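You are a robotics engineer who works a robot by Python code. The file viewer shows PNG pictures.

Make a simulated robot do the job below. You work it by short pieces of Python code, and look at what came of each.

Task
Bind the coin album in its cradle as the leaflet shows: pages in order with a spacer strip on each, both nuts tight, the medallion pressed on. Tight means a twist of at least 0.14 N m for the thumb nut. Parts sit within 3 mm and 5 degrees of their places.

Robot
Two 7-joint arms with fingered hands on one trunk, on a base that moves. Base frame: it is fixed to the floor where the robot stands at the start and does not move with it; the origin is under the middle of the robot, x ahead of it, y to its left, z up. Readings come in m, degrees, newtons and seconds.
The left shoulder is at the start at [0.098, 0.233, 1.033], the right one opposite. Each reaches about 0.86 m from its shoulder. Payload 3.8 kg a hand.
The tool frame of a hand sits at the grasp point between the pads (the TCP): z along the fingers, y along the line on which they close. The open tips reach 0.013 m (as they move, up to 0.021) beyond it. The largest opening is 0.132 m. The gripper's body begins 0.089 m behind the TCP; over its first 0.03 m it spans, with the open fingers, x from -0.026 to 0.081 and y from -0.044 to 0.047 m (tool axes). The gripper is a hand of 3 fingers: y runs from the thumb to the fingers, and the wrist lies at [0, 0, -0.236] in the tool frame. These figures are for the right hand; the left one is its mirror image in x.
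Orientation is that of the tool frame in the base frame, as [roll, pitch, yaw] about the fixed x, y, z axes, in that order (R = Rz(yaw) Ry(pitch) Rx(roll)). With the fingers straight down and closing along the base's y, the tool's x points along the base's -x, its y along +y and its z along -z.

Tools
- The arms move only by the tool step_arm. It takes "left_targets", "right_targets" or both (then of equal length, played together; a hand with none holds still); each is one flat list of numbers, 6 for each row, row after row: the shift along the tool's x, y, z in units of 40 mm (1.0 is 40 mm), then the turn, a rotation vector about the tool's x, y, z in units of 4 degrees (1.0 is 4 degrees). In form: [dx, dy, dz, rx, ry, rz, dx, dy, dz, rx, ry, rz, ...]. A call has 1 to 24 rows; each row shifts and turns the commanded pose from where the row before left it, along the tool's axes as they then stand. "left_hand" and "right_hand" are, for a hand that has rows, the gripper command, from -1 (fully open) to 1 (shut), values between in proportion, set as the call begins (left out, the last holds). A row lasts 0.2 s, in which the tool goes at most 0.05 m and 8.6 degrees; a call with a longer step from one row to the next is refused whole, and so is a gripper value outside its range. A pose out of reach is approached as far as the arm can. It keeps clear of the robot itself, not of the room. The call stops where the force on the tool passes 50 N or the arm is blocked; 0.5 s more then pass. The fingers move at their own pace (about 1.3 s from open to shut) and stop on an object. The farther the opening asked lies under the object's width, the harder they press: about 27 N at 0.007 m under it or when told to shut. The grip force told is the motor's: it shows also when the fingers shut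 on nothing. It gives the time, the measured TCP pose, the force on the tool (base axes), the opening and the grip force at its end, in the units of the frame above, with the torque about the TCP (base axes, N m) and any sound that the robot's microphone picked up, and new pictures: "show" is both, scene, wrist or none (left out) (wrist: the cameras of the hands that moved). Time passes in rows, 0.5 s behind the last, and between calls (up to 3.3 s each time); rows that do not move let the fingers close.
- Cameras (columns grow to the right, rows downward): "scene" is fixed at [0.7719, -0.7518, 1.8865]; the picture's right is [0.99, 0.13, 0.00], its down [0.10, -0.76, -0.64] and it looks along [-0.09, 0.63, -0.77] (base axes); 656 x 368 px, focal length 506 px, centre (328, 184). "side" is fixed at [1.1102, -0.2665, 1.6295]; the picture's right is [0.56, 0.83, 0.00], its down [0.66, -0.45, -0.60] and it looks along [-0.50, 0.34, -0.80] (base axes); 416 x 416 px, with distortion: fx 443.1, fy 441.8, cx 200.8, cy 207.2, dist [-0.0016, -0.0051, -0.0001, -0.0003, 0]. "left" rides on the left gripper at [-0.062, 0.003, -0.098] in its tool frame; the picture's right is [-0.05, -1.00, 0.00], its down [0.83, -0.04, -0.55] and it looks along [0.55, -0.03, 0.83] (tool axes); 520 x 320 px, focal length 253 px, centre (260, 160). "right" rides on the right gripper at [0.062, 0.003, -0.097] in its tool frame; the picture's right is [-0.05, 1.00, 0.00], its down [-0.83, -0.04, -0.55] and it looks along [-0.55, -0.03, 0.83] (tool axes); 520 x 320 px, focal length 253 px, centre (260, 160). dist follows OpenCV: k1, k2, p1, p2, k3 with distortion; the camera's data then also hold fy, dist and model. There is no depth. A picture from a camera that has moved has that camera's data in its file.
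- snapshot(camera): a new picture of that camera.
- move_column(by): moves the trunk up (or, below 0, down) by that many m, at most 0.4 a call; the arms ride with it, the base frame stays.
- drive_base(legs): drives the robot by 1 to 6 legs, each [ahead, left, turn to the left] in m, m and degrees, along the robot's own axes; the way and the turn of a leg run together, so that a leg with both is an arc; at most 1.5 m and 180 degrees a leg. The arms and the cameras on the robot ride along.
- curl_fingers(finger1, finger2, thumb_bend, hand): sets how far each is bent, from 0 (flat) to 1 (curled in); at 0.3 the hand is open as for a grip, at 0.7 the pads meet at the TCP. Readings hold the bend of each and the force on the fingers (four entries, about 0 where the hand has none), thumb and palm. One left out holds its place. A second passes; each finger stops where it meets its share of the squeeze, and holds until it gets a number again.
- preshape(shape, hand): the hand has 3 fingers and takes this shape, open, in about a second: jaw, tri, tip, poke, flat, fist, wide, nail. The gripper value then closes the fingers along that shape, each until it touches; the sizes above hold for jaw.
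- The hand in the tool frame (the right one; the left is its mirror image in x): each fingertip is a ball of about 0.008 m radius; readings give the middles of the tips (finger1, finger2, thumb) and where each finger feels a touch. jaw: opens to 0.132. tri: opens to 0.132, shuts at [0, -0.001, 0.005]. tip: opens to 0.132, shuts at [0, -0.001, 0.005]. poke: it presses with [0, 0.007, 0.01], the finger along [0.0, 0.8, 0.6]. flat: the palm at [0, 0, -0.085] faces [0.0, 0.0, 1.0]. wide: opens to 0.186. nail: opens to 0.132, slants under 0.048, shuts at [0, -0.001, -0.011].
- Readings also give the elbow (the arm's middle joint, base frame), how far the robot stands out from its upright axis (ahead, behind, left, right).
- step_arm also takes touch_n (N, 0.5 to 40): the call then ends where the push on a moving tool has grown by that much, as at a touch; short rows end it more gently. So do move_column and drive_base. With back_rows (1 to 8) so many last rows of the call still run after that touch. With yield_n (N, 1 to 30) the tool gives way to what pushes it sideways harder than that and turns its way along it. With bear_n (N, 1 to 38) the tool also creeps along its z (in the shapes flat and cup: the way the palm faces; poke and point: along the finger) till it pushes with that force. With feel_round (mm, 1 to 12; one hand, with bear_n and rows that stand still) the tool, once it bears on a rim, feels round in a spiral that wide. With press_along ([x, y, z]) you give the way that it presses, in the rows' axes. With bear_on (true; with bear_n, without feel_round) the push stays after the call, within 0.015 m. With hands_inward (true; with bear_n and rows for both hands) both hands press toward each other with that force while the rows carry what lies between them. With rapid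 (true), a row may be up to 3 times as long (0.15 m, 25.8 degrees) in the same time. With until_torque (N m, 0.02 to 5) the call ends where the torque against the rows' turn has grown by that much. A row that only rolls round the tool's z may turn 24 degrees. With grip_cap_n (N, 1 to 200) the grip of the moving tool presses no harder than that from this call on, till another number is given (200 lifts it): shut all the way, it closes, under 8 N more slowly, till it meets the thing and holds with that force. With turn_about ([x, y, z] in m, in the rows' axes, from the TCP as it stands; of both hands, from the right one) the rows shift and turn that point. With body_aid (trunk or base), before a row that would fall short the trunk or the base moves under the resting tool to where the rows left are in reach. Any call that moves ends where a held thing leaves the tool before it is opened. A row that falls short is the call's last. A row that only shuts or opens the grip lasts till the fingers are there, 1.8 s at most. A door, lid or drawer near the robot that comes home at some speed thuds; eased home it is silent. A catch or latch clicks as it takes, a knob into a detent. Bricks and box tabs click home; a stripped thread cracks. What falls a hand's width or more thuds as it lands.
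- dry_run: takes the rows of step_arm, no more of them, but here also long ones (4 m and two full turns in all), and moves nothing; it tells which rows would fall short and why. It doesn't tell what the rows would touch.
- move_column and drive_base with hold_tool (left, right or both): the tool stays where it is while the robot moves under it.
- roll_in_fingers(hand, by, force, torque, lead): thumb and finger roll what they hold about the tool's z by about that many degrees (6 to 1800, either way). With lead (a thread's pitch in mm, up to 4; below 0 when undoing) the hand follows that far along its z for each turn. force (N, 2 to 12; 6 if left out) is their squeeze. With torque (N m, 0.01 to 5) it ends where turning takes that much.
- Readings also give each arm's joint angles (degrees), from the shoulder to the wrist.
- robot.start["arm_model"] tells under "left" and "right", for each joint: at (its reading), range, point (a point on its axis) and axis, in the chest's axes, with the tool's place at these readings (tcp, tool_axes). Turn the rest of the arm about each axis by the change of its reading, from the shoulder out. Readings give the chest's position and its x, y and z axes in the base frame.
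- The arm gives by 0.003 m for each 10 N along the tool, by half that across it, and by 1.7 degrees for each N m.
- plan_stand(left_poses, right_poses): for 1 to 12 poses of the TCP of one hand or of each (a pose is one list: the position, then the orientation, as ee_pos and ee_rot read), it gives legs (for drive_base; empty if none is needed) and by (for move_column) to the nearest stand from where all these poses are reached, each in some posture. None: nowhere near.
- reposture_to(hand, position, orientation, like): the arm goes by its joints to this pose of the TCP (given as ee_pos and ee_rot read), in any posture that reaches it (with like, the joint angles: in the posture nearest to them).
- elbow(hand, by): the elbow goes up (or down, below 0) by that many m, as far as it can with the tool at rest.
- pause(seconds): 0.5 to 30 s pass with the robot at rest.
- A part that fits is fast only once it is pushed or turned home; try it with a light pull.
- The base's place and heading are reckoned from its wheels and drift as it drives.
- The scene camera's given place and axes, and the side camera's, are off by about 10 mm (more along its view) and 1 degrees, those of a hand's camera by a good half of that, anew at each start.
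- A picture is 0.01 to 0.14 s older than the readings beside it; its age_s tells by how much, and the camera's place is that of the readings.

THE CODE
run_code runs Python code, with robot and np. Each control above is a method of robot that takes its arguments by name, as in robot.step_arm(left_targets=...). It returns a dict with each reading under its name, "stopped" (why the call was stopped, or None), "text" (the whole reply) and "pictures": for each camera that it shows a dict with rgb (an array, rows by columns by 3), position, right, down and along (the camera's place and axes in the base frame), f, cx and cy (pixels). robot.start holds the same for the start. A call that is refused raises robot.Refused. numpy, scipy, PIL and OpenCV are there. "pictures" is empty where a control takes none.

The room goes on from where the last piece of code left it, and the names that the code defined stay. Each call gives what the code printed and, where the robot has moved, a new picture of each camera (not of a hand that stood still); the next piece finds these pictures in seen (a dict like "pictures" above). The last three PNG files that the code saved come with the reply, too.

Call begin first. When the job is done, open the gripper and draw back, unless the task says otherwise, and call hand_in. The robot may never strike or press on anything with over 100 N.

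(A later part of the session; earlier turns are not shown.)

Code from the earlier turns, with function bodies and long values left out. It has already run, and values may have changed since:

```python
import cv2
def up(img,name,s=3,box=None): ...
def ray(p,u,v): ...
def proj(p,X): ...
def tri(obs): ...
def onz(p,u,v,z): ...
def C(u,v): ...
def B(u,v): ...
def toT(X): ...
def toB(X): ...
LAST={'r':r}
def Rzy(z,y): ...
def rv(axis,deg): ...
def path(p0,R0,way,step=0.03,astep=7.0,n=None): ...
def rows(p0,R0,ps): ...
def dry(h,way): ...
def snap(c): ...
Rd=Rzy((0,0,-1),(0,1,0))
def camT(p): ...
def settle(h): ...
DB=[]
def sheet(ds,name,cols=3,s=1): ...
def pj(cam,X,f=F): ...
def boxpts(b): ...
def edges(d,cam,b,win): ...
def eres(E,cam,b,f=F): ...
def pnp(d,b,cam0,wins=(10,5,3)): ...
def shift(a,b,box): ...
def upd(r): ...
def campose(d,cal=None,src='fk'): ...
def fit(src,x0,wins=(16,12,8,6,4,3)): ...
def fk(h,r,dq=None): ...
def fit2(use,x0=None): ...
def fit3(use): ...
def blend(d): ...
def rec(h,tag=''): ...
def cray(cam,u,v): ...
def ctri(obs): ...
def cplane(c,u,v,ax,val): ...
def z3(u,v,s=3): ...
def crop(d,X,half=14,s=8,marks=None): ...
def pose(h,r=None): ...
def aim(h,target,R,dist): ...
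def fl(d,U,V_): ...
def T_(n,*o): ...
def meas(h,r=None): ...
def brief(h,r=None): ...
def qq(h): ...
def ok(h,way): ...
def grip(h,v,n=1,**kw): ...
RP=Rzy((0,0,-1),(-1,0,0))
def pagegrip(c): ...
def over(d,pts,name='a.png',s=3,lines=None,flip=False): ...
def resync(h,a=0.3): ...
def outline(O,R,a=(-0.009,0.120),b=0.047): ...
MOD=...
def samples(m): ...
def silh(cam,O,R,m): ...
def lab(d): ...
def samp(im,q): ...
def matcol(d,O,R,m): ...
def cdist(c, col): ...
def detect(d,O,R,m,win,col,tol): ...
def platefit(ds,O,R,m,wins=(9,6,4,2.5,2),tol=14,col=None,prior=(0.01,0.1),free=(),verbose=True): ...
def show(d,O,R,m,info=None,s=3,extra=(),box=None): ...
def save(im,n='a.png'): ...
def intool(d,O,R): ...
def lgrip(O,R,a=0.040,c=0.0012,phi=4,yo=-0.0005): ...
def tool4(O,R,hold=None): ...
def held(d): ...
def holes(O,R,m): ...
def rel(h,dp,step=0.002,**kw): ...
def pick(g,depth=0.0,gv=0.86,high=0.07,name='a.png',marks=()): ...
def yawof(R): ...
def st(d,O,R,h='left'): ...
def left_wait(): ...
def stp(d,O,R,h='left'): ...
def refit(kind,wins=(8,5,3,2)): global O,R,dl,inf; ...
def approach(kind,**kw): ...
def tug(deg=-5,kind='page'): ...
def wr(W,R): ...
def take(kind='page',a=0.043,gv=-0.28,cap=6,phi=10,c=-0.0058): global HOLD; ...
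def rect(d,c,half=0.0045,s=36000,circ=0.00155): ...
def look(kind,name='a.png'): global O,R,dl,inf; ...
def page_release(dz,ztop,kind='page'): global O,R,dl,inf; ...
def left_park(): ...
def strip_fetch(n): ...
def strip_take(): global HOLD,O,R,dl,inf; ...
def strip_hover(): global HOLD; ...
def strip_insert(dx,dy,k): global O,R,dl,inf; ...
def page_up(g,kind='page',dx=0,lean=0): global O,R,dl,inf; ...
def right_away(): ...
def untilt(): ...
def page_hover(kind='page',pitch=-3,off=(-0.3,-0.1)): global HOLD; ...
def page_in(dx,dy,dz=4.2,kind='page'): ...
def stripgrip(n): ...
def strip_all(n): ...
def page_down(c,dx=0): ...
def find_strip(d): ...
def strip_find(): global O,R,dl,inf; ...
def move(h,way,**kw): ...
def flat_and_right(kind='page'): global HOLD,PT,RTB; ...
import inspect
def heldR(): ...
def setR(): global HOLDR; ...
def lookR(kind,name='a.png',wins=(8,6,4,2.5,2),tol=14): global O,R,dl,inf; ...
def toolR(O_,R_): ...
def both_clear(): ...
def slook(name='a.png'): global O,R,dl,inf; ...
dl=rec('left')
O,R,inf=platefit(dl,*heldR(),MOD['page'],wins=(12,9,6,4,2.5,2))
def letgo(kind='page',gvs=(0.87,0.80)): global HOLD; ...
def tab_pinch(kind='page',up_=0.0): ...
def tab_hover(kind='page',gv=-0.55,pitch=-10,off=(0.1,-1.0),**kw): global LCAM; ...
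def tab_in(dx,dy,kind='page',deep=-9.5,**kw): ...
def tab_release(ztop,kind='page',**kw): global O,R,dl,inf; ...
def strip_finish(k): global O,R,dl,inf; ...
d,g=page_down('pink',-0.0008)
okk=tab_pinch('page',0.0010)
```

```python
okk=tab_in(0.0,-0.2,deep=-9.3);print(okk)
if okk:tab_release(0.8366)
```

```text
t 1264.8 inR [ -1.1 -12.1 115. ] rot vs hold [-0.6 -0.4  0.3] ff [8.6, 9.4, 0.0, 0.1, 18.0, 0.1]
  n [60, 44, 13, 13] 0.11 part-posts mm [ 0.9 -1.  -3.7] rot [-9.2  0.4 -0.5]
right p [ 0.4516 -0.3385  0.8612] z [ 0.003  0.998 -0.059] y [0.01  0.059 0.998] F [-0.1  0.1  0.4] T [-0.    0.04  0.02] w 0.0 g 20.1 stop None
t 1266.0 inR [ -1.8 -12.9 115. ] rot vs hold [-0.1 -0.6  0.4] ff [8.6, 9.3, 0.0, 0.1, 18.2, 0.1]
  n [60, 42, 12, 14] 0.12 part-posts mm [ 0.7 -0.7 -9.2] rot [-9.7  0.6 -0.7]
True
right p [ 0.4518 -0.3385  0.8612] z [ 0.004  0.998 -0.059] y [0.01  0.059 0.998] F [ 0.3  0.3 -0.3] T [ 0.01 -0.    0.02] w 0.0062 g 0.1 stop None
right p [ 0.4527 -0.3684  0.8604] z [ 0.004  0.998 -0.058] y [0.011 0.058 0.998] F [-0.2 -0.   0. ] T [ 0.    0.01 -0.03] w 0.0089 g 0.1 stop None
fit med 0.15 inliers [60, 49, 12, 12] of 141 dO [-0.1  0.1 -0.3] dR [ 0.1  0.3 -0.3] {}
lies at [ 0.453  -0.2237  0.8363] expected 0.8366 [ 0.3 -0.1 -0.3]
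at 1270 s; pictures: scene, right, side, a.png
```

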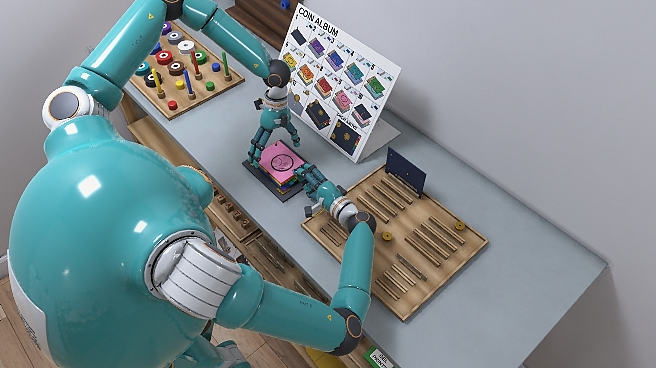

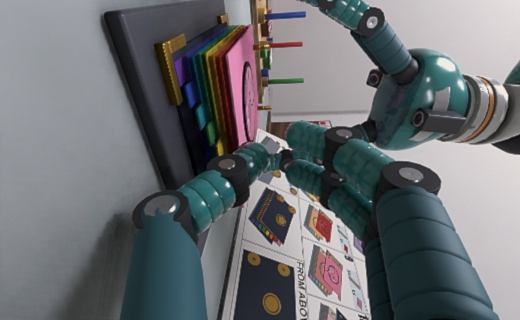

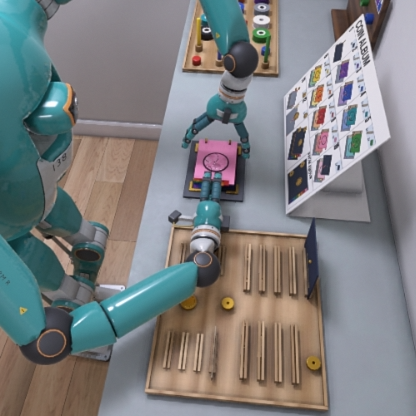

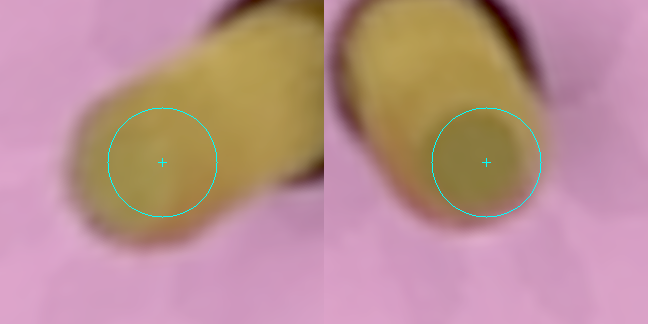

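```python
both_clear();print(strip_all('R3'))
```

```text
q [97.1, 71.0, -61.1, 109.0, 109.3, -85.5, -28.4] elbow [ 0.271 -0.854  1.218]
right p [ 0.4844 -0.7435  0.8279] z [ 0.001 -0.002 -1.   ] y [-1.    -0.001 -0.001] F [-0.4 -0.7 -0.3] T [0.04 0.03 0.  ] w 0.0099 g 0.1 stop None
[[0.013, 0.0124, 0.0055], [-0.0119, 0.0137, 0.0049], [-0.0001, -0.013, 0.0041]] [0.0, 0.0, 0.0, 0.1, 0.1, 0.1]
right p [ 0.4844 -0.7436  0.8279] z [ 0.001 -0.002 -1.   ] y [-1.    -0.001 -0.001] F [-0.7 -0.9  0.6] T [-0.01 -0.01  0.  ] w 0.0014 g 14.6 stop None
[[0.0119, 0.0061, 0.004], [-0.0122, 0.0067, 0.0037], [0.0, -0.0078, 0.0034]] [6.2, 6.3, 0.0, 0.0, 12.7, 0.0]
right p [ 0.4493 -0.0746  0.8199] z [-0.003  0.423 -0.906] y [-0.003  0.906  0.423] F [1.  0.2 0.8] T [ 0.02 -0.01 -0.01] w 0.0015 g 15.2 stop None
fit med 0.12 inliers [16, 60, 20, 20] of 116 dO [0.  0.  1.1] dR [ 0.1 -0.   0.1] {}
[ 0.4481 -0.0782  0.8021] 1.5462740147876068
left p [ 0.4486 -0.0776  0.7977] z [-0.002 -0.002 -1.   ] y [-0.027  1.    -0.002] F [ 0.2 -0.6  2.7] T [ 0.04 -0.   -0.01] w 0.0135 g 4.4 stop None
[[-0.0123, 0.008, -0.0036], [0.0125, 0.0087, -0.0029], [0.0003, -0.0121, -0.0027]] [2.2, 2.2, 0.1, 0.0, 4.5, 0.0] 0.0121
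fit med 0.15 inliers [16, 45, 20, 18] of 106 dO [1.1 0.4 0.1] dR [ 0.6 -0.3 -0.1] {}
hold [-0.0004 -0.0021 -0.0045]
in tool [-0.5 -2.9 -4.2] rot vs hold [-3.   0.1  0. ] w 0.0113 ff [2.3, 2.3, 0.0, 0.1, 4.5, 0.0]
  n [16, 43, 20, 17] 0.13 part-posts mm [-0.2 -0.2  3.4] rot [2.9 0.1 0.2]
True
at 1329 s; pictures: scene, right, left, side, a.png
```

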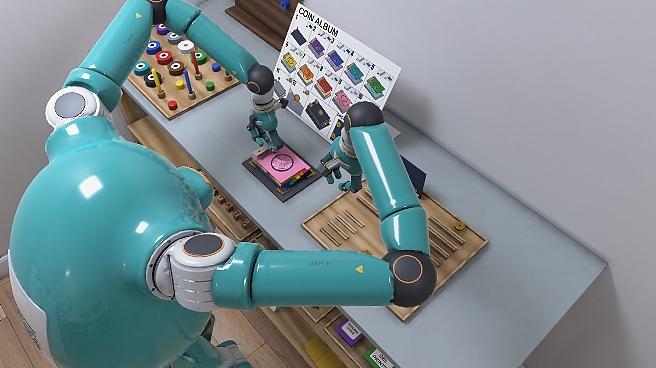

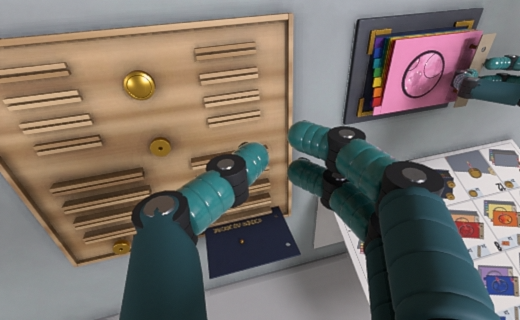

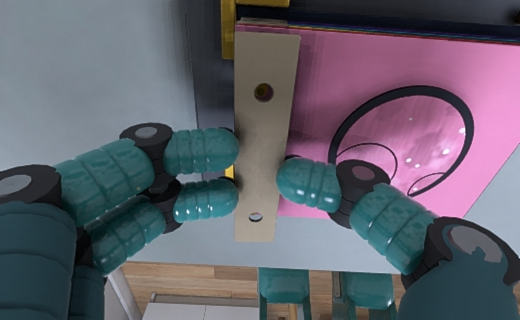

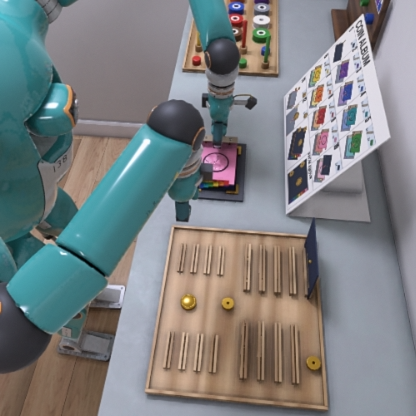

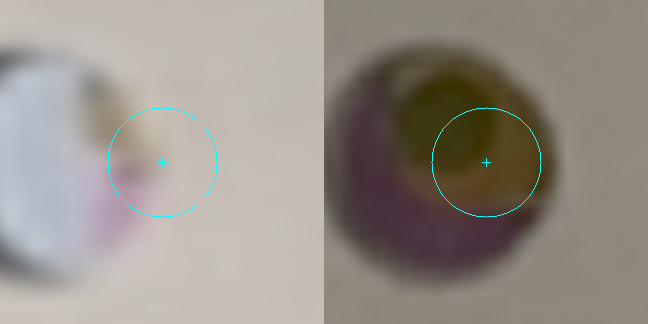

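```python
HOLD=intool(dl,O,R)
print(strip_insert(-0.35,0.65,8))
```

```text
in tool [-0.5 -2.3 -4.4] rot vs hold [ 0.1 -0.4 -0. ] w 0.0114 ff [2.5, 2.6, 0.0, 0.0, 4.9, 0.0]
  n [16, 45, 16, 11] 0.16 part-posts mm [-0.7  1.7 -3.5] rot [ 2.8 -0.4  0.3]
left p [ 0.4516 -0.22    0.8378] z [-0.013  0.003 -1.   ] y [-0.009  1.     0.004] F [-0.2  0.1 -0.3] T [ 0.01 -0.02  0.04] w 0.0112 g 5.1 stop None
[ 0.4524 -0.2224  0.8419] [ 2.4 -3.2  0.1] [-0.0005 -0.0022 -0.0042] [16, 43, 16, 11] [2.6, 2.2, 0.0, 0.1, 4.9, 0.1]
fit med 0.14 inliers [15, 53, 16, 15] of 108 dO [-0.9  0.1 -1.5] dR [ 1.3  0.1 -0.2] {}
lies at [ 0.4521 -0.2221  0.8389] expected 0.8404 [ 0.1 -1.3 -0.2]
True
at 1335 s; pictures: scene, left, side, a.png
```

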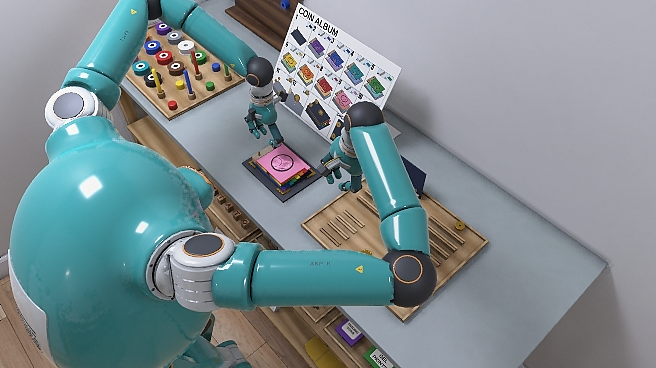

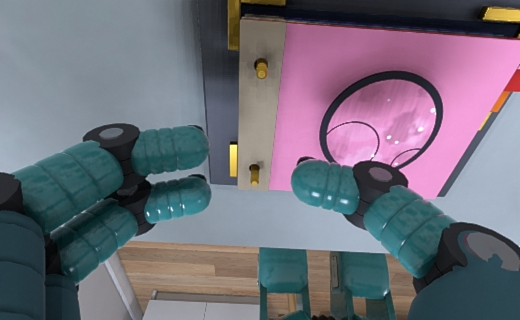

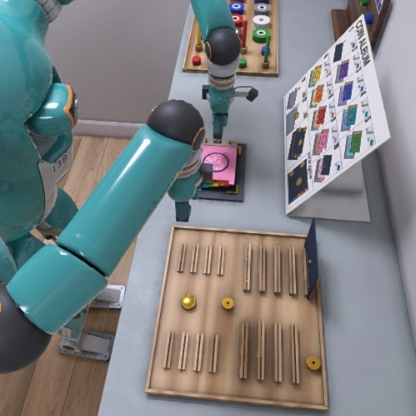

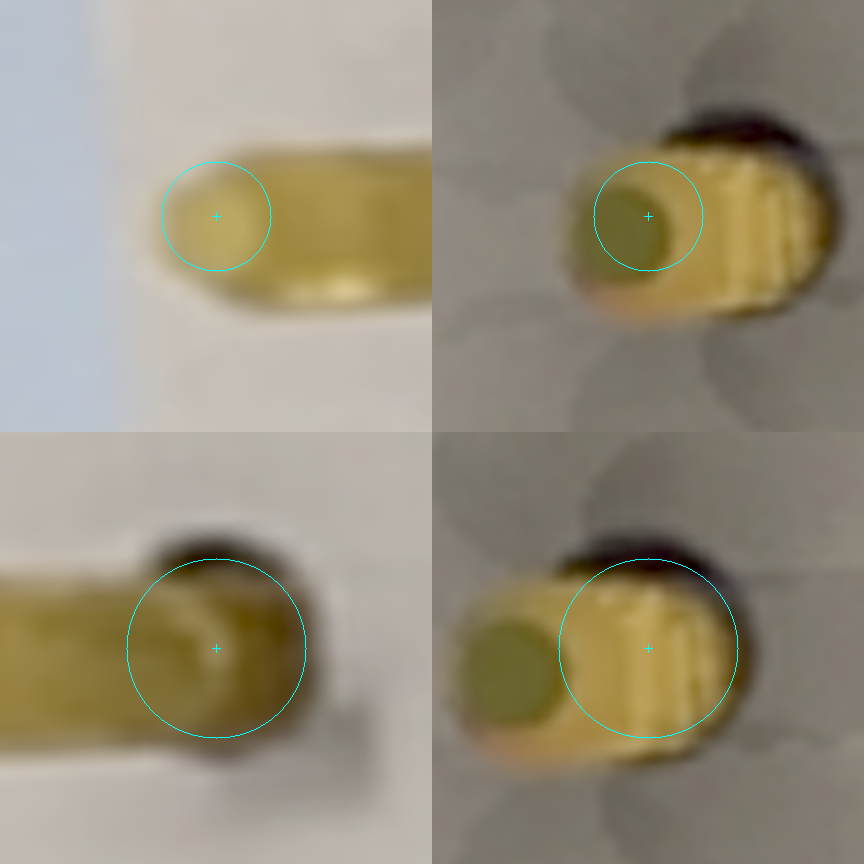

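```python
c=[]
for i,d in enumerate(DB):
    if 'cam' not in d:continue
    X=np.array([0.66,-0.21,0.87]);Y=(X-d['cam'][0])@d['cam'][1]
    if Y[2]>0.05:
        u=pj(d['cam'],X)
        if 60<u[0]<460 and 20<u[1]<300:c.append((round(float(Y[2]),3),i,d['tag'],u.round()))
c.sort(key=lambda x:x[0]);print(c[:12])
for k,n in zip(c[:3],'abc'):save(cv2.resize(DB[k[1]]['rgb'],None,fx=2.5,fy=2.5,interpolation=cv2.INTER_CUBIC),n+'.png')
```

```text
[(0.252, 4, 'cal', array([454., 292.])), (0.261, 18, 'cal', array([451., 122.])), (0.31, 19, 'cal', array([391., 275.])), (0.348, 26, 'cal', array([404., 238.])), (0.353, 245, '', array([254., 231.])), (0.353, 247, '', array([253., 231.])), (0.353, 250, '', array([253., 231.])), (0.372, 259, '', array([284., 220.])), (0.372, 299, '', array([257., 221.])), (0.372, 336, '', array([255., 219.])), (0.375, 243, '', array([254., 219.])), (0.397, 24, 'cal', array([173., 265.]))]
at 1335 s; pictures: a.png, b.png, c.png
```

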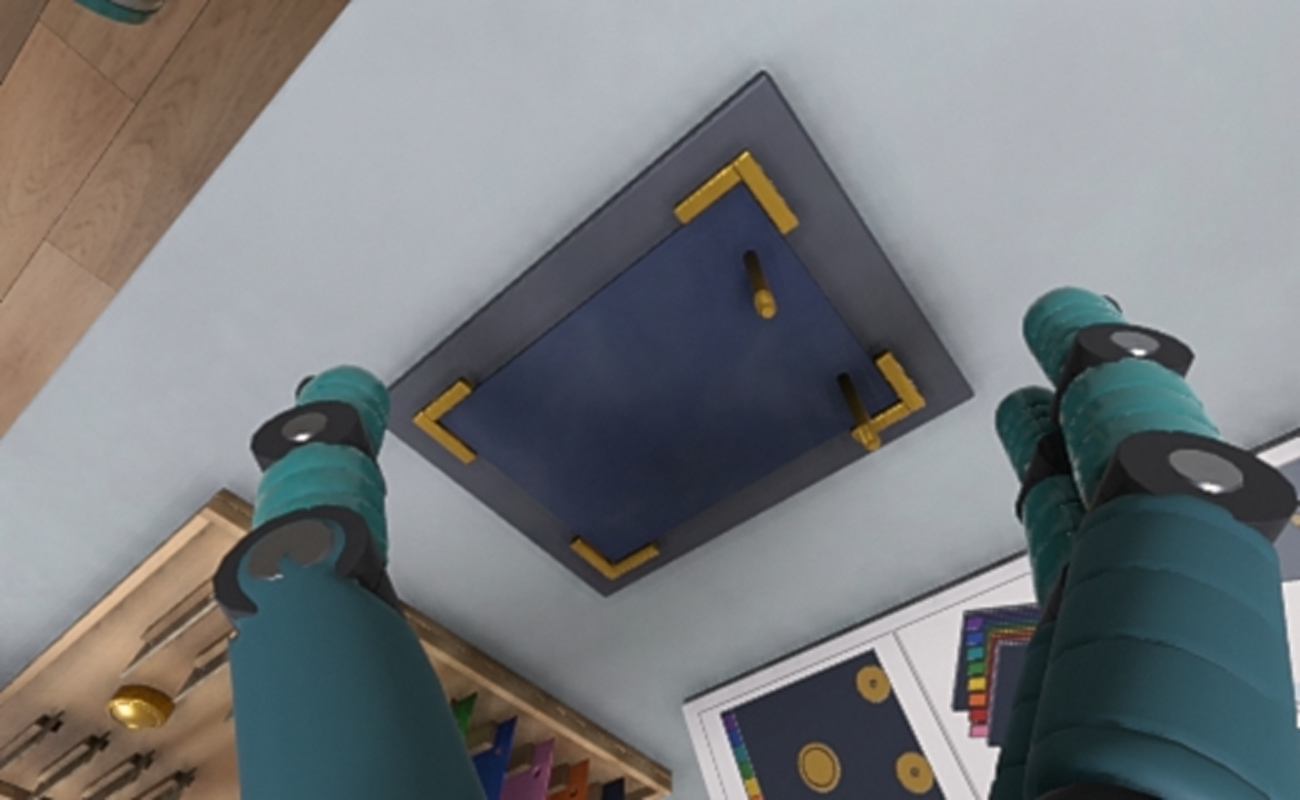

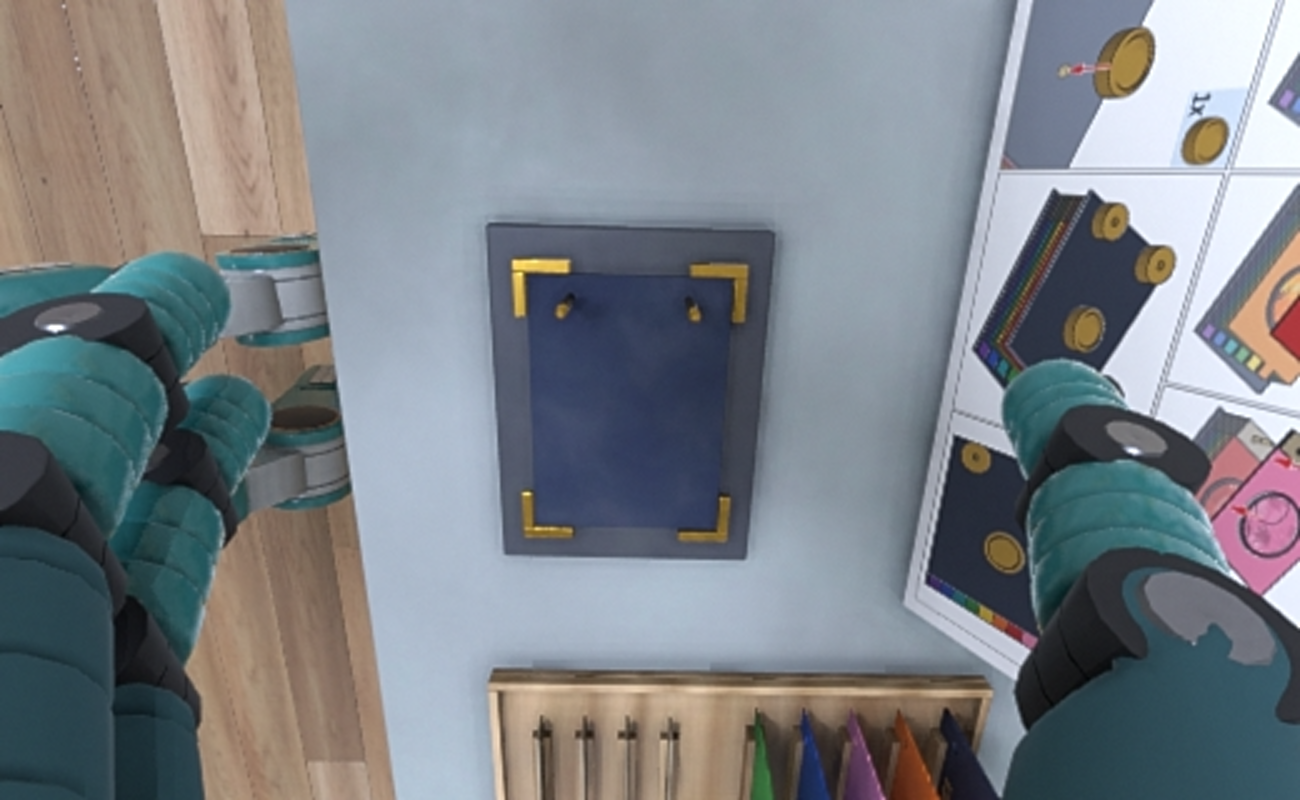

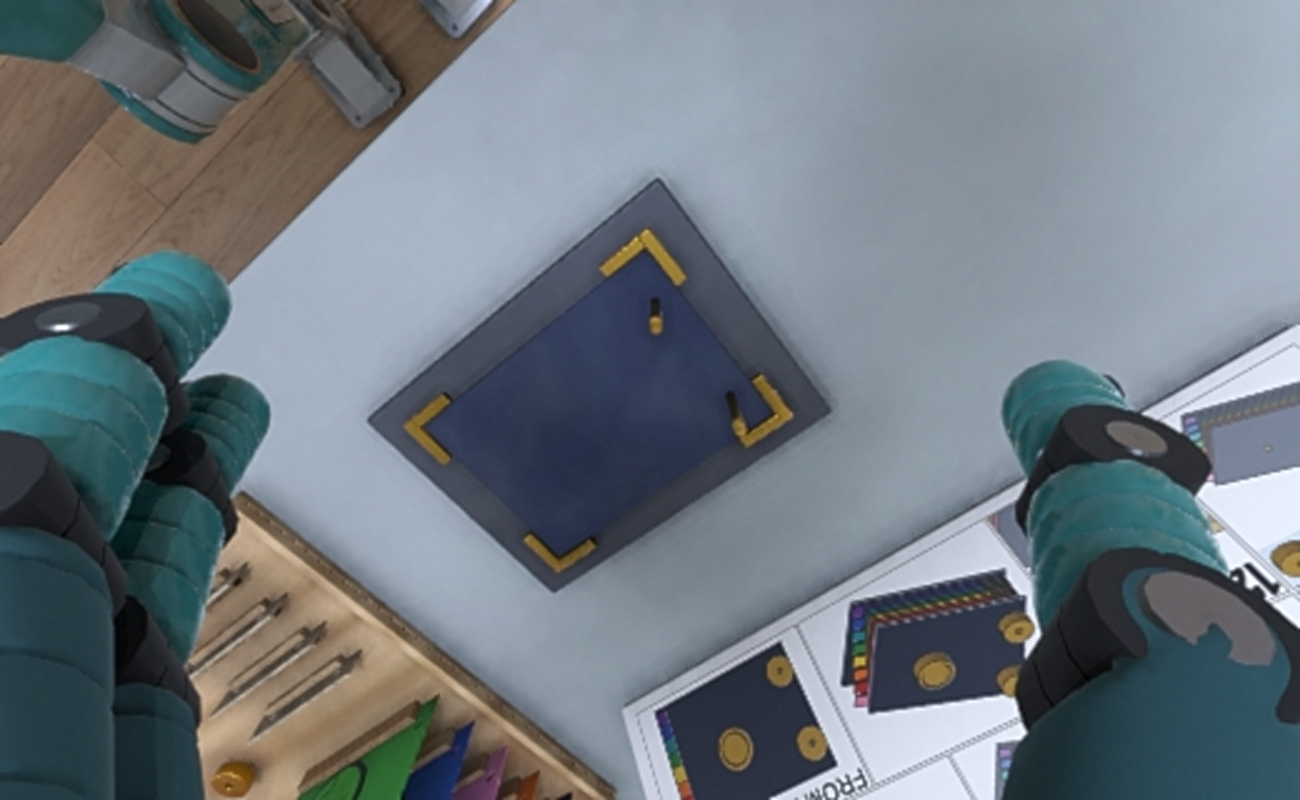

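```python
left_wait()
Rv=rv((0,1,0),-25)@Rd;print(Rv[:,2])
w=[aim('right',(0.666,-0.552,0.86),Rv,0.21)];print(w[0][0],ok('right',w))
move('right',w,grip=-1,quiet=True,hold=3);qq('right')
dc1=rec('right')
RC0=np.array([[0,0,-1.],[-1,0,0],[0,1,0]]);print(np.linalg.det(RC0),RC0[:,0],RC0[:,1],RC0[:,2])
OC0=np.array([0.665,-0.4867-0.011,0.908-0.0505])
save(show(dc1,OC0,RC0,MOD['cover'],s=3))
```

```text
[ 0.4226  0.     -0.9063]
[ 0.5972 -0.5396  0.9033] (True, 'every row is in reach')
    q [86.9, 51.2, -67.2, 94.7, 61.7, -77.2, -25.9] elbow [ 0.33  -0.784  1.126]
1.0 [ 0. -1.  0.] [0. 0. 1.] [-1.  0.  0.]
at 1343 s; pictures: scene, right, left, side, a.png
```

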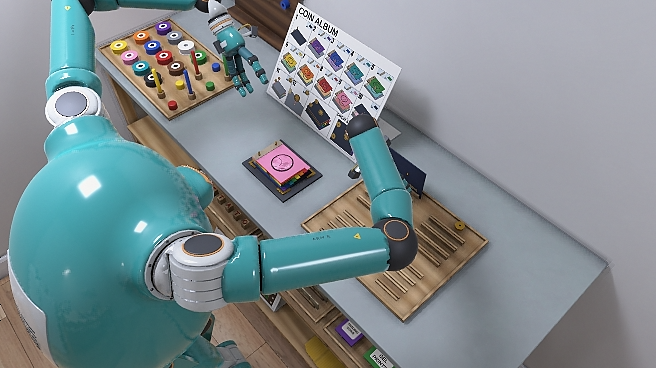

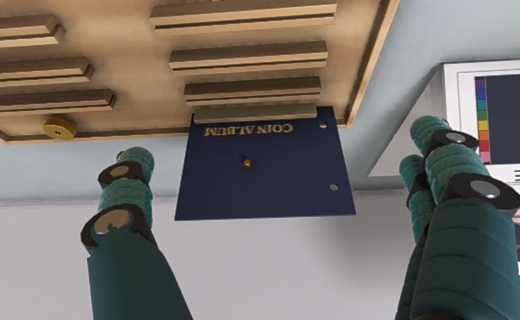

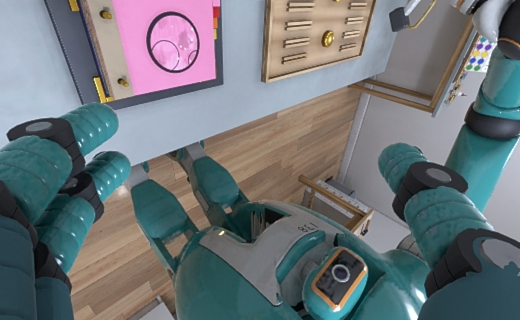

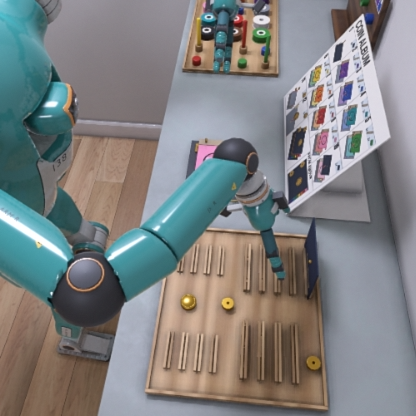

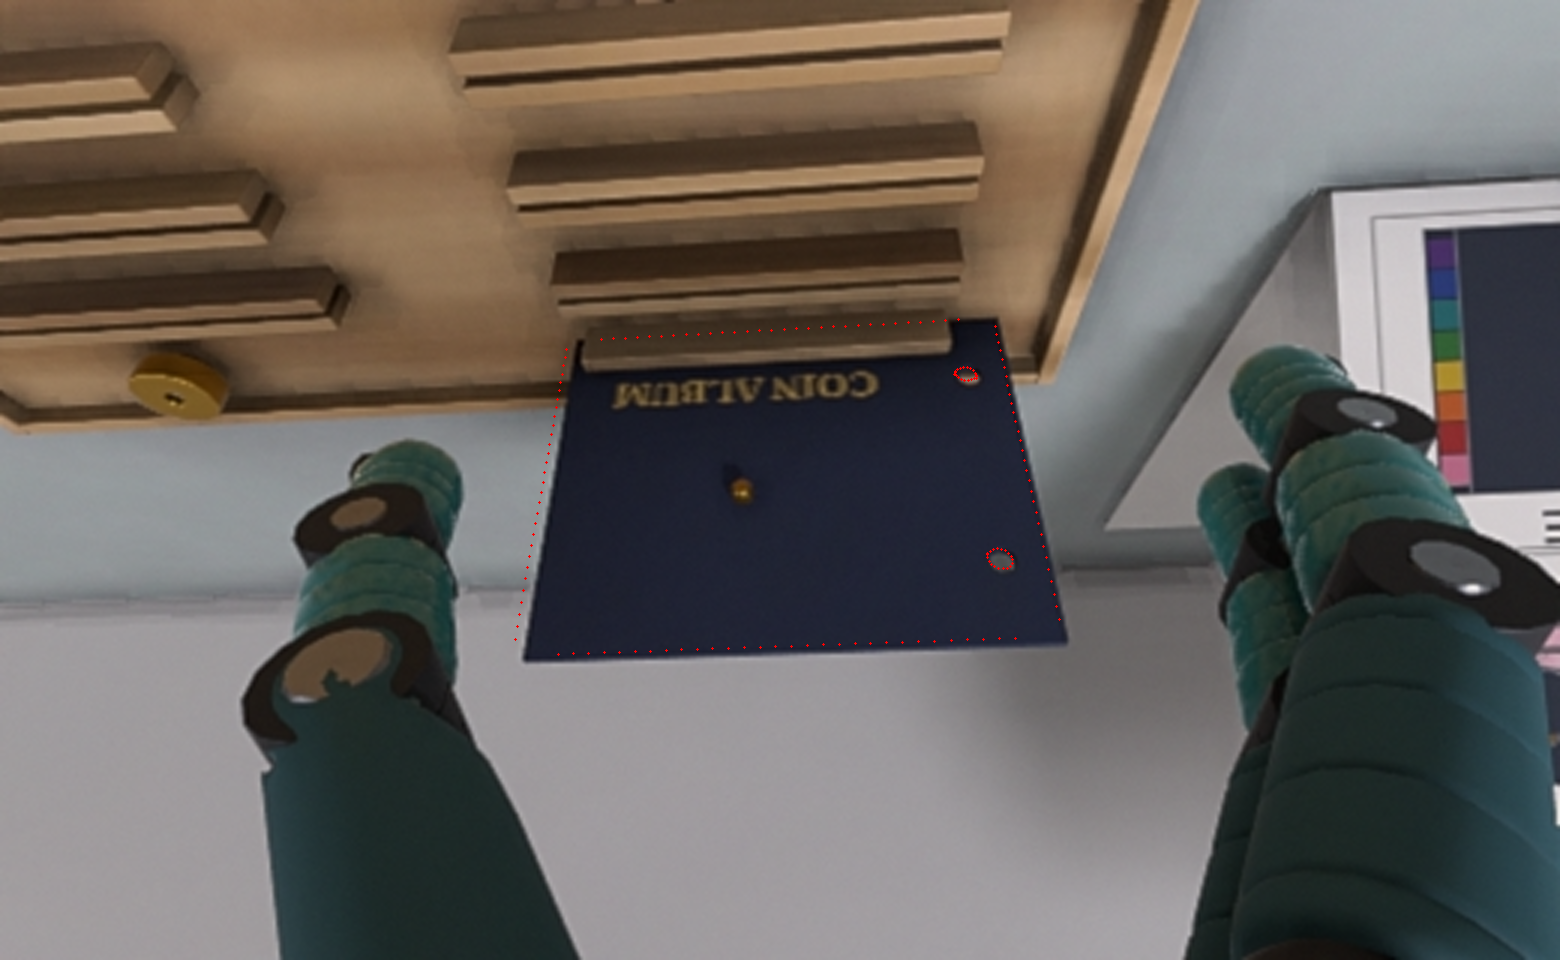

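```python
Rv2=rv((0,0,1),35)@rv((0,1,0),-15)@Rd
w=[aim('right',(0.666,-0.56,0.86),Rv2,0.20)];print(w[0][0],ok('right',w))
move('right',[(w[0][0]+[-0.015,0,0.03],w[0][1])],quiet=True,hold=3,touch_n=4);dc2=rec('right')
m0=dict(MOD['cover'],t=0.001,hb=0.02965,r=0.0031)
Oc,Rc,ic=platefit([dc1,dc2],OC0,RC0,m0,free=('a0','a1','b','r','t'),tol=10)
print(Oc,Rc.round(3))
save(np.vstack([show(dc1,Oc,Rc,ic['m'],s=3,box=(100,60,420,260)),show(dc2,Oc,Rc,ic['m'],s=3,box=(100,60,420,260))]))
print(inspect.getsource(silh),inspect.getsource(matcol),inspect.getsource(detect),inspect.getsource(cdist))
```

```text
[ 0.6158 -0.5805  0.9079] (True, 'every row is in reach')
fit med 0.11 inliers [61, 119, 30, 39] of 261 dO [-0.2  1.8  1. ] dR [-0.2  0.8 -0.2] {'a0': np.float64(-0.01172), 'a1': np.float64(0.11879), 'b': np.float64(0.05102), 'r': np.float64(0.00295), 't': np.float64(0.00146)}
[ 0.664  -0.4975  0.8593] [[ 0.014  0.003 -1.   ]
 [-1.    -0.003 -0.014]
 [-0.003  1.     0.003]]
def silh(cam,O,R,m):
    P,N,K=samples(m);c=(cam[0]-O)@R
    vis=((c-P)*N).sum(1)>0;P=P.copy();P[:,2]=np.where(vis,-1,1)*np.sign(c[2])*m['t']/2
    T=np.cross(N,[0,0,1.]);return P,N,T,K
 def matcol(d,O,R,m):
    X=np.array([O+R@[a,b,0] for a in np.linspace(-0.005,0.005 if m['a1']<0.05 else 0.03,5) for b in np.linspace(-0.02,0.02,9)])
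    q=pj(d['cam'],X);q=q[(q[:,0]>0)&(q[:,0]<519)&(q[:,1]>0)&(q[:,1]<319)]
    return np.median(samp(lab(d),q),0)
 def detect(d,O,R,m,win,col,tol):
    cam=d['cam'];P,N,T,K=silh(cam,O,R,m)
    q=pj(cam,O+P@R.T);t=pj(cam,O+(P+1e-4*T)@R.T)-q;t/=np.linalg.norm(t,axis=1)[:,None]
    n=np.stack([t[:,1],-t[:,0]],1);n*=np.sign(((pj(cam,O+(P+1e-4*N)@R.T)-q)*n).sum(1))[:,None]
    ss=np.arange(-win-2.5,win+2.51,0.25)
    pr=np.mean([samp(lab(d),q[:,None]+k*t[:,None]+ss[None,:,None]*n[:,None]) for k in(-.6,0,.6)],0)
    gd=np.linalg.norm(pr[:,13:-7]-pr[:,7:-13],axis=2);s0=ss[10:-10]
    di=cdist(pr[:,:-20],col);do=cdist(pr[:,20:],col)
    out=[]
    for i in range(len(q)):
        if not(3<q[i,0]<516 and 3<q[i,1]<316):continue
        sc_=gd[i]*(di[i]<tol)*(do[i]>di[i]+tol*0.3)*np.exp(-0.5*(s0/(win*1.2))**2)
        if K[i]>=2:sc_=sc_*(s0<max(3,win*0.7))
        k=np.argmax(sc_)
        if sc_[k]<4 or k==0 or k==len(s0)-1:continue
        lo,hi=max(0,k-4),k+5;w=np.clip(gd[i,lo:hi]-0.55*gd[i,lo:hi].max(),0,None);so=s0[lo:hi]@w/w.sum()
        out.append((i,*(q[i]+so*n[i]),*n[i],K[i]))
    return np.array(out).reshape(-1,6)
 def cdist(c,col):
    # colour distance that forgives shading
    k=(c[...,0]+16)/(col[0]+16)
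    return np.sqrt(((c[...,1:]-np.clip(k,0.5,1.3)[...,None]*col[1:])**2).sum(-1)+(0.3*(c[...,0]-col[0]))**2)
at 1345 s; pictures: scene, right, side, a.png
```

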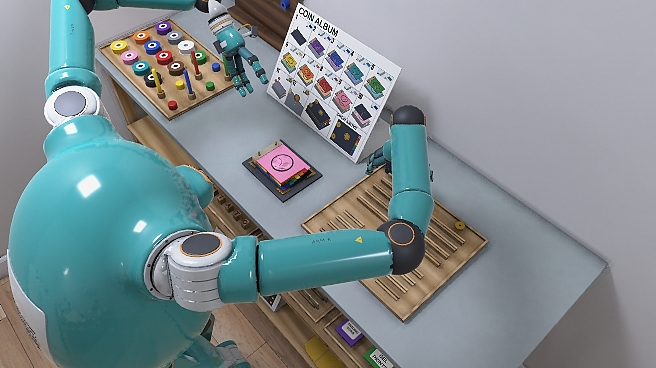

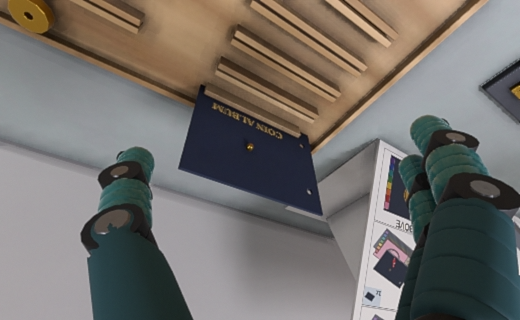

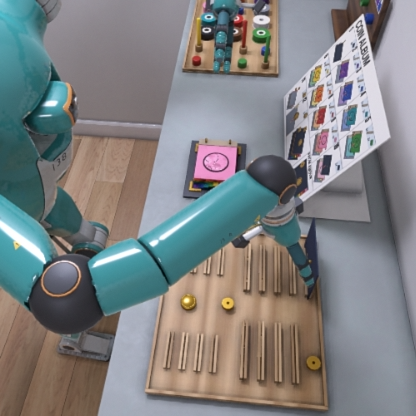

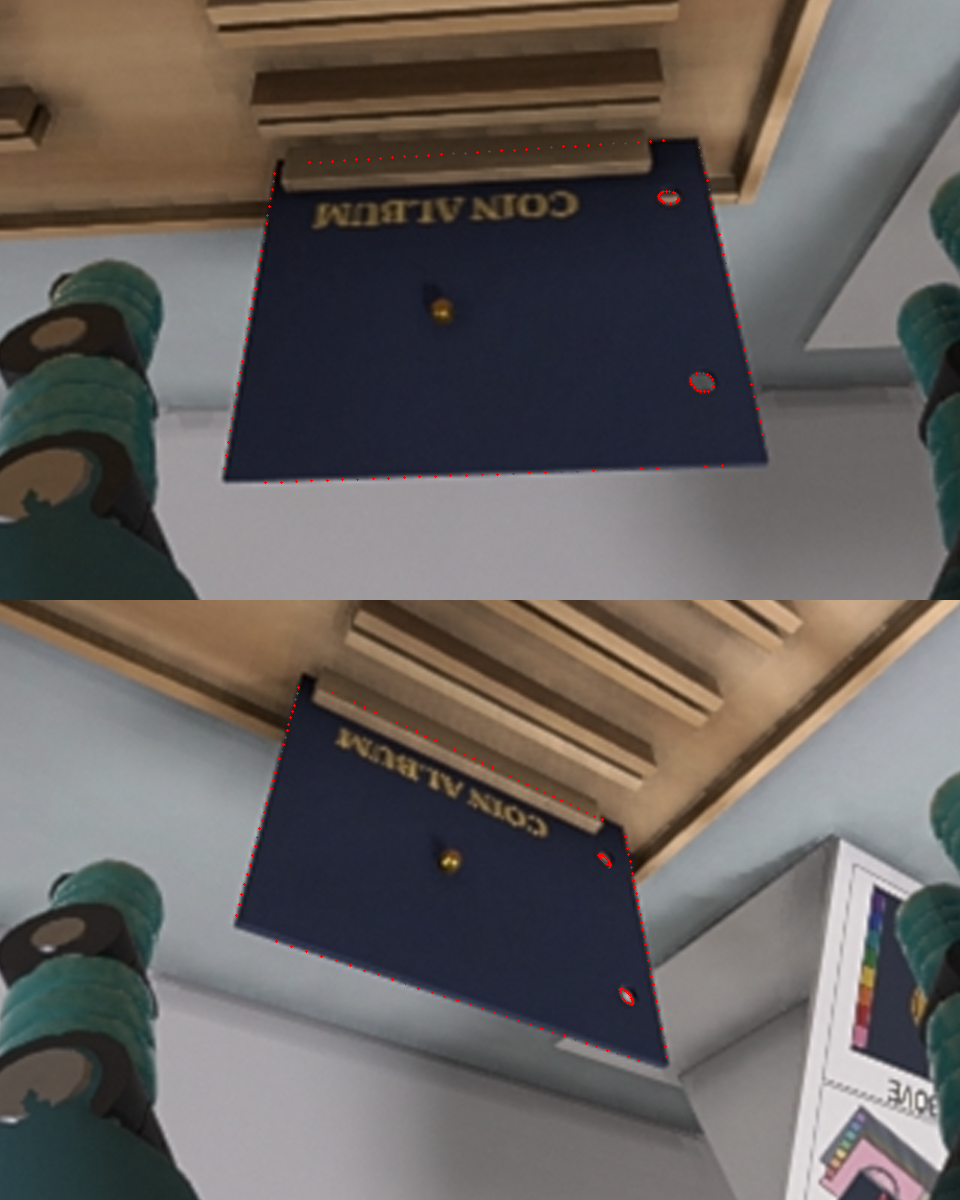

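```python
MOD['cover']=dict(a0=-0.0115,a1=0.1190,b=0.0507,t=0.0012,r=0.0030,hb=0.02965)
S,e=ctri([(dc1,*z3(742,491)),(dc2,*z3(750,441))]);print('stud',(S-Oc)@Rc,e)
g=np.array([0.6655,-0.5855,0.9082])
move('right',[((0.60,-0.60,0.98),rv((0,0,1),60)@Rd)],grip=0.84,quiet=True)
w=[(g+[-0.03,0,0.06],RP),(g+[0,0,0.04],RP),(g,RP),(g+[0,0,0.03],RP),(g+[-0.06,0,0.05],RP),(g+[-0.08,0,0.127],RP)];print(ok('right',w))
move('right',w[:1],quiet=True)
d=pick(g,gv=0.84,high=0.04,marks=[g,Oc+Rc@[0.119,0.0507,0],Oc+Rc@[-0.0115,0.0507,0]]);qq('right')
```

```text
stud [0.0652 0.0076 0.0043] [0.2 0.2]
(True, 'every row is in reach')
right p [ 0.6661 -0.586   0.9067] z [ 0.002  0.003 -1.   ] y [-1.     0.002 -0.002] F [ 0.7  0.1 -0.1] T [ 0.05 -0.02  0.01] w 0.0099 g 0.0 stop None
[[0.0124, 0.0127, 0.0049], [-0.0122, 0.0131, 0.0052], [0.0, -0.014, 0.0038]] [0.1, 0.0, 0.1, 0.1, 0.0, 0.0]
    q [101.0, 26.6, -69.8, 21.2, 86.4, -88.7, -164.8] elbow [ 0.371 -0.634  1.153]
at 1351 s; pictures: scene, right, side, a.png
```

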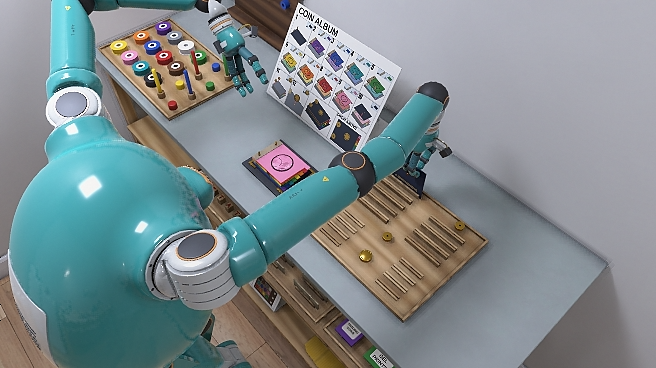

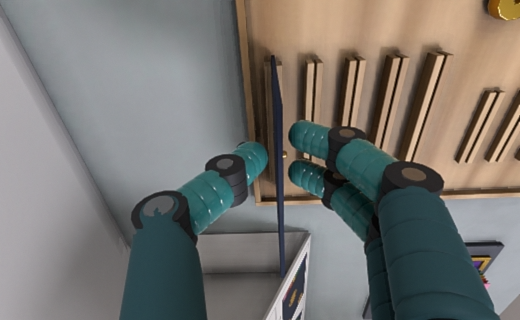

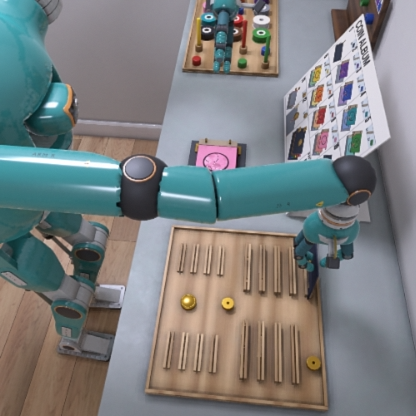

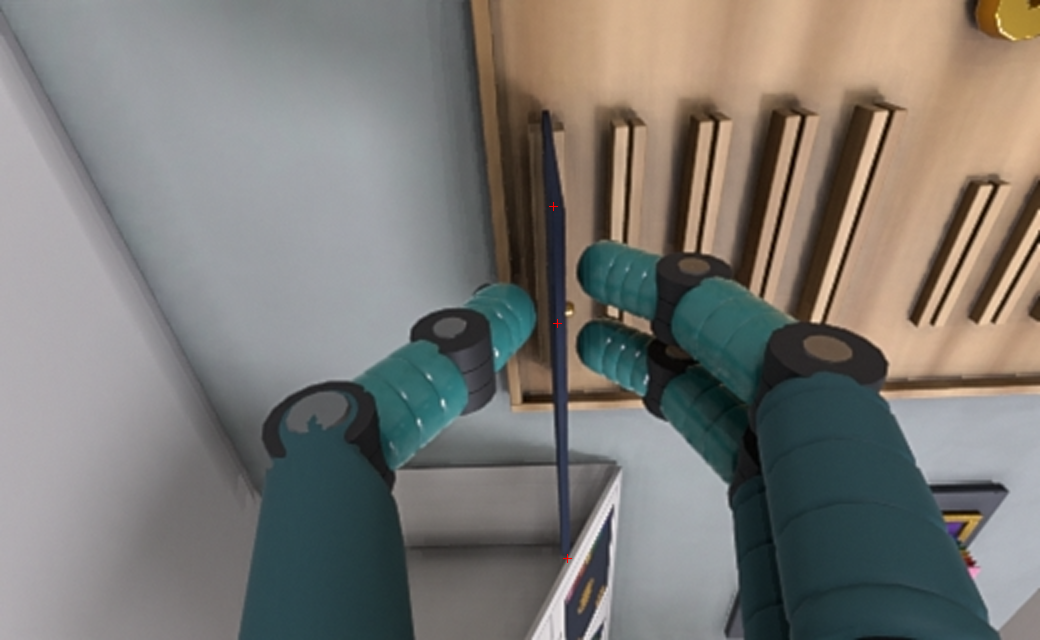

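```python
grip('left',-0.82,1)
okk=page_up(g,'cover',lean=0.075);print(okk);qq('right')
save(show(dl,O,R,MOD['cover'],s=2),'b.png')
```

```text
right p [ 0.666  -0.5857  0.9068] z [ 0.001  0.003 -1.   ] y [-1.     0.    -0.001] F [-0.5  0.1  0.6] T [0.   0.   0.03] w 0.0003 g 20.3 stop None
[[0.0121, 0.0072, 0.0053], [-0.0117, 0.0067, 0.0043], [0.0003, -0.0073, 0.0028]] [9.1, 9.5, 0.1, 0.0, 18.3, 0.1]
fit med 0.16 inliers [47, 58, 13, 17] of 147 dO [ 0.8  1.9 -0. ] dR [ 0.8 -0.1  0.5] {}
in right tool [ 0.0003  0.0011 -0.0027]
True
    q [84.4, 63.8, -56.1, 118.3, 106.8, -54.4, -21.4] elbow [ 0.291 -0.843  1.152]
at 1365 s; pictures: scene, right, left, side, b.png
```

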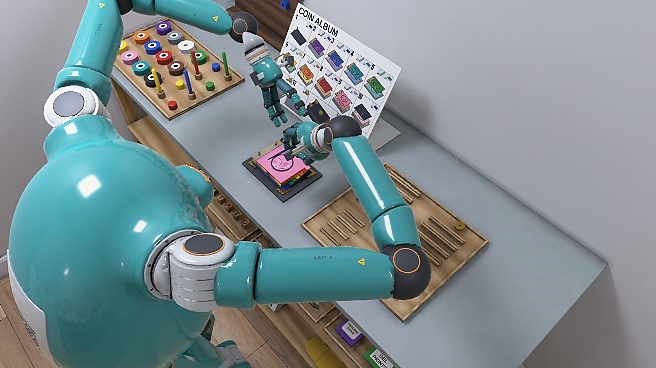

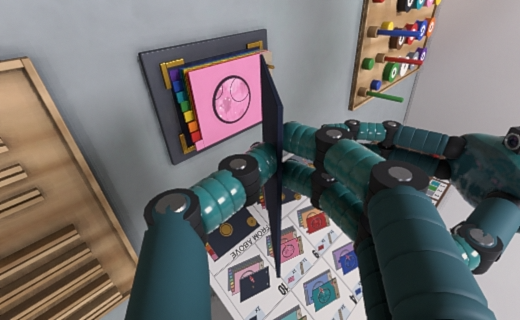

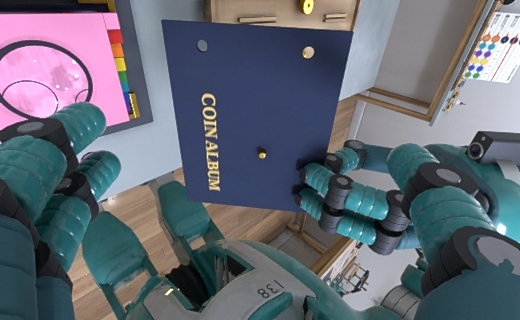

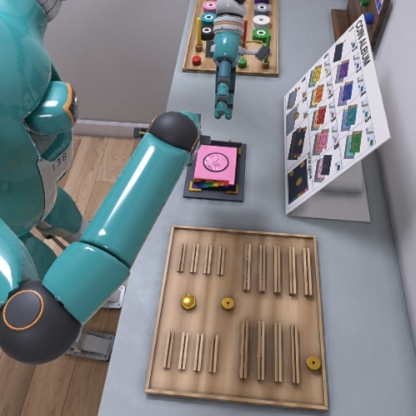

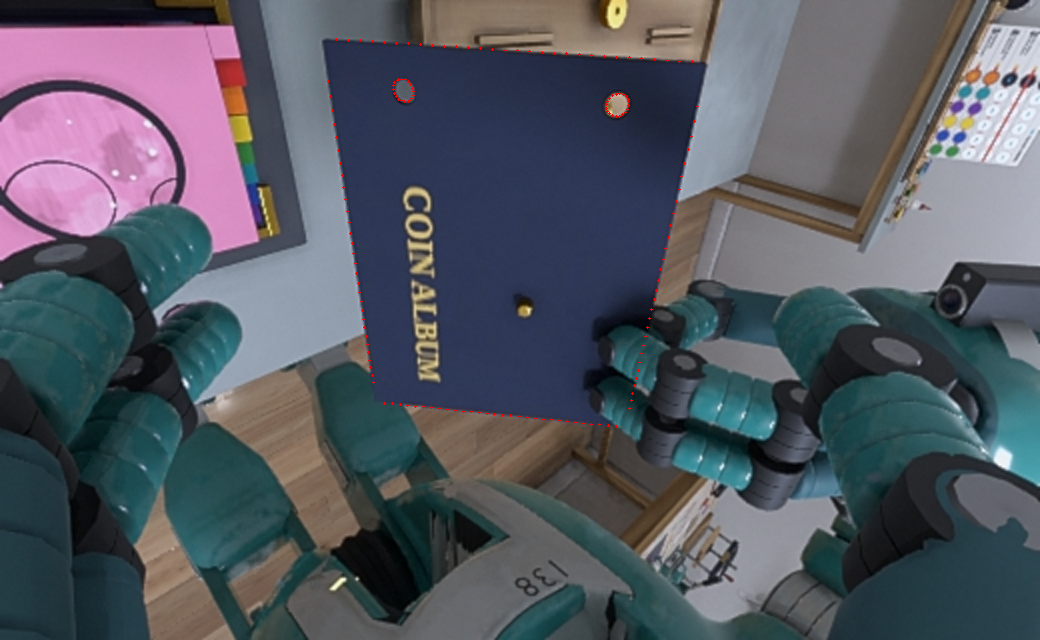

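```python
approach('cover',a=0.046,c=-0.0052,phi=10.3,yo=-0.001)
O2,R2,i2=platefit(dl,O,R,MOD['cover'],free=('a0','a1','b','r','t'),wins=(4,2.5,2))
save(show(dl,O2,R2,i2['m'],s=2),'b.png');print(LAST['r']['left_fingertips'])
```

```text
t 1366.1 in tool [-46.7  -5.2  15.3] [10.   0.2  0.3] w 0.119 ff [0.1, 0.0, 0.0, 0.0, 0.1, 0.0] touch None
t 1367.5 in tool [-45.7   0.3  -4.5] [10.4  0.2 -0.4] w 0.119 ff [0.0, 0.0, 0.0, 0.1, 0.1, 0.1] touch None
fit med 0.07 inliers [48, 27, 20, 20] of 116 dO [ 0.4 -0.3 -1.3] dR [ 0.1 -0.3  0.2] {'a0': np.float64(-0.0115), 'a1': np.float64(0.11905), 'b': np.float64(0.05132), 'r': np.float64(0.00312), 't': np.float64(0.00187)}
[[-0.0124, 0.0689, 0.0049], [0.012, 0.0679, 0.005], [-0.0005, -0.069, 0.0037]]
at 1367 s; pictures: scene, left, side, b.png
```

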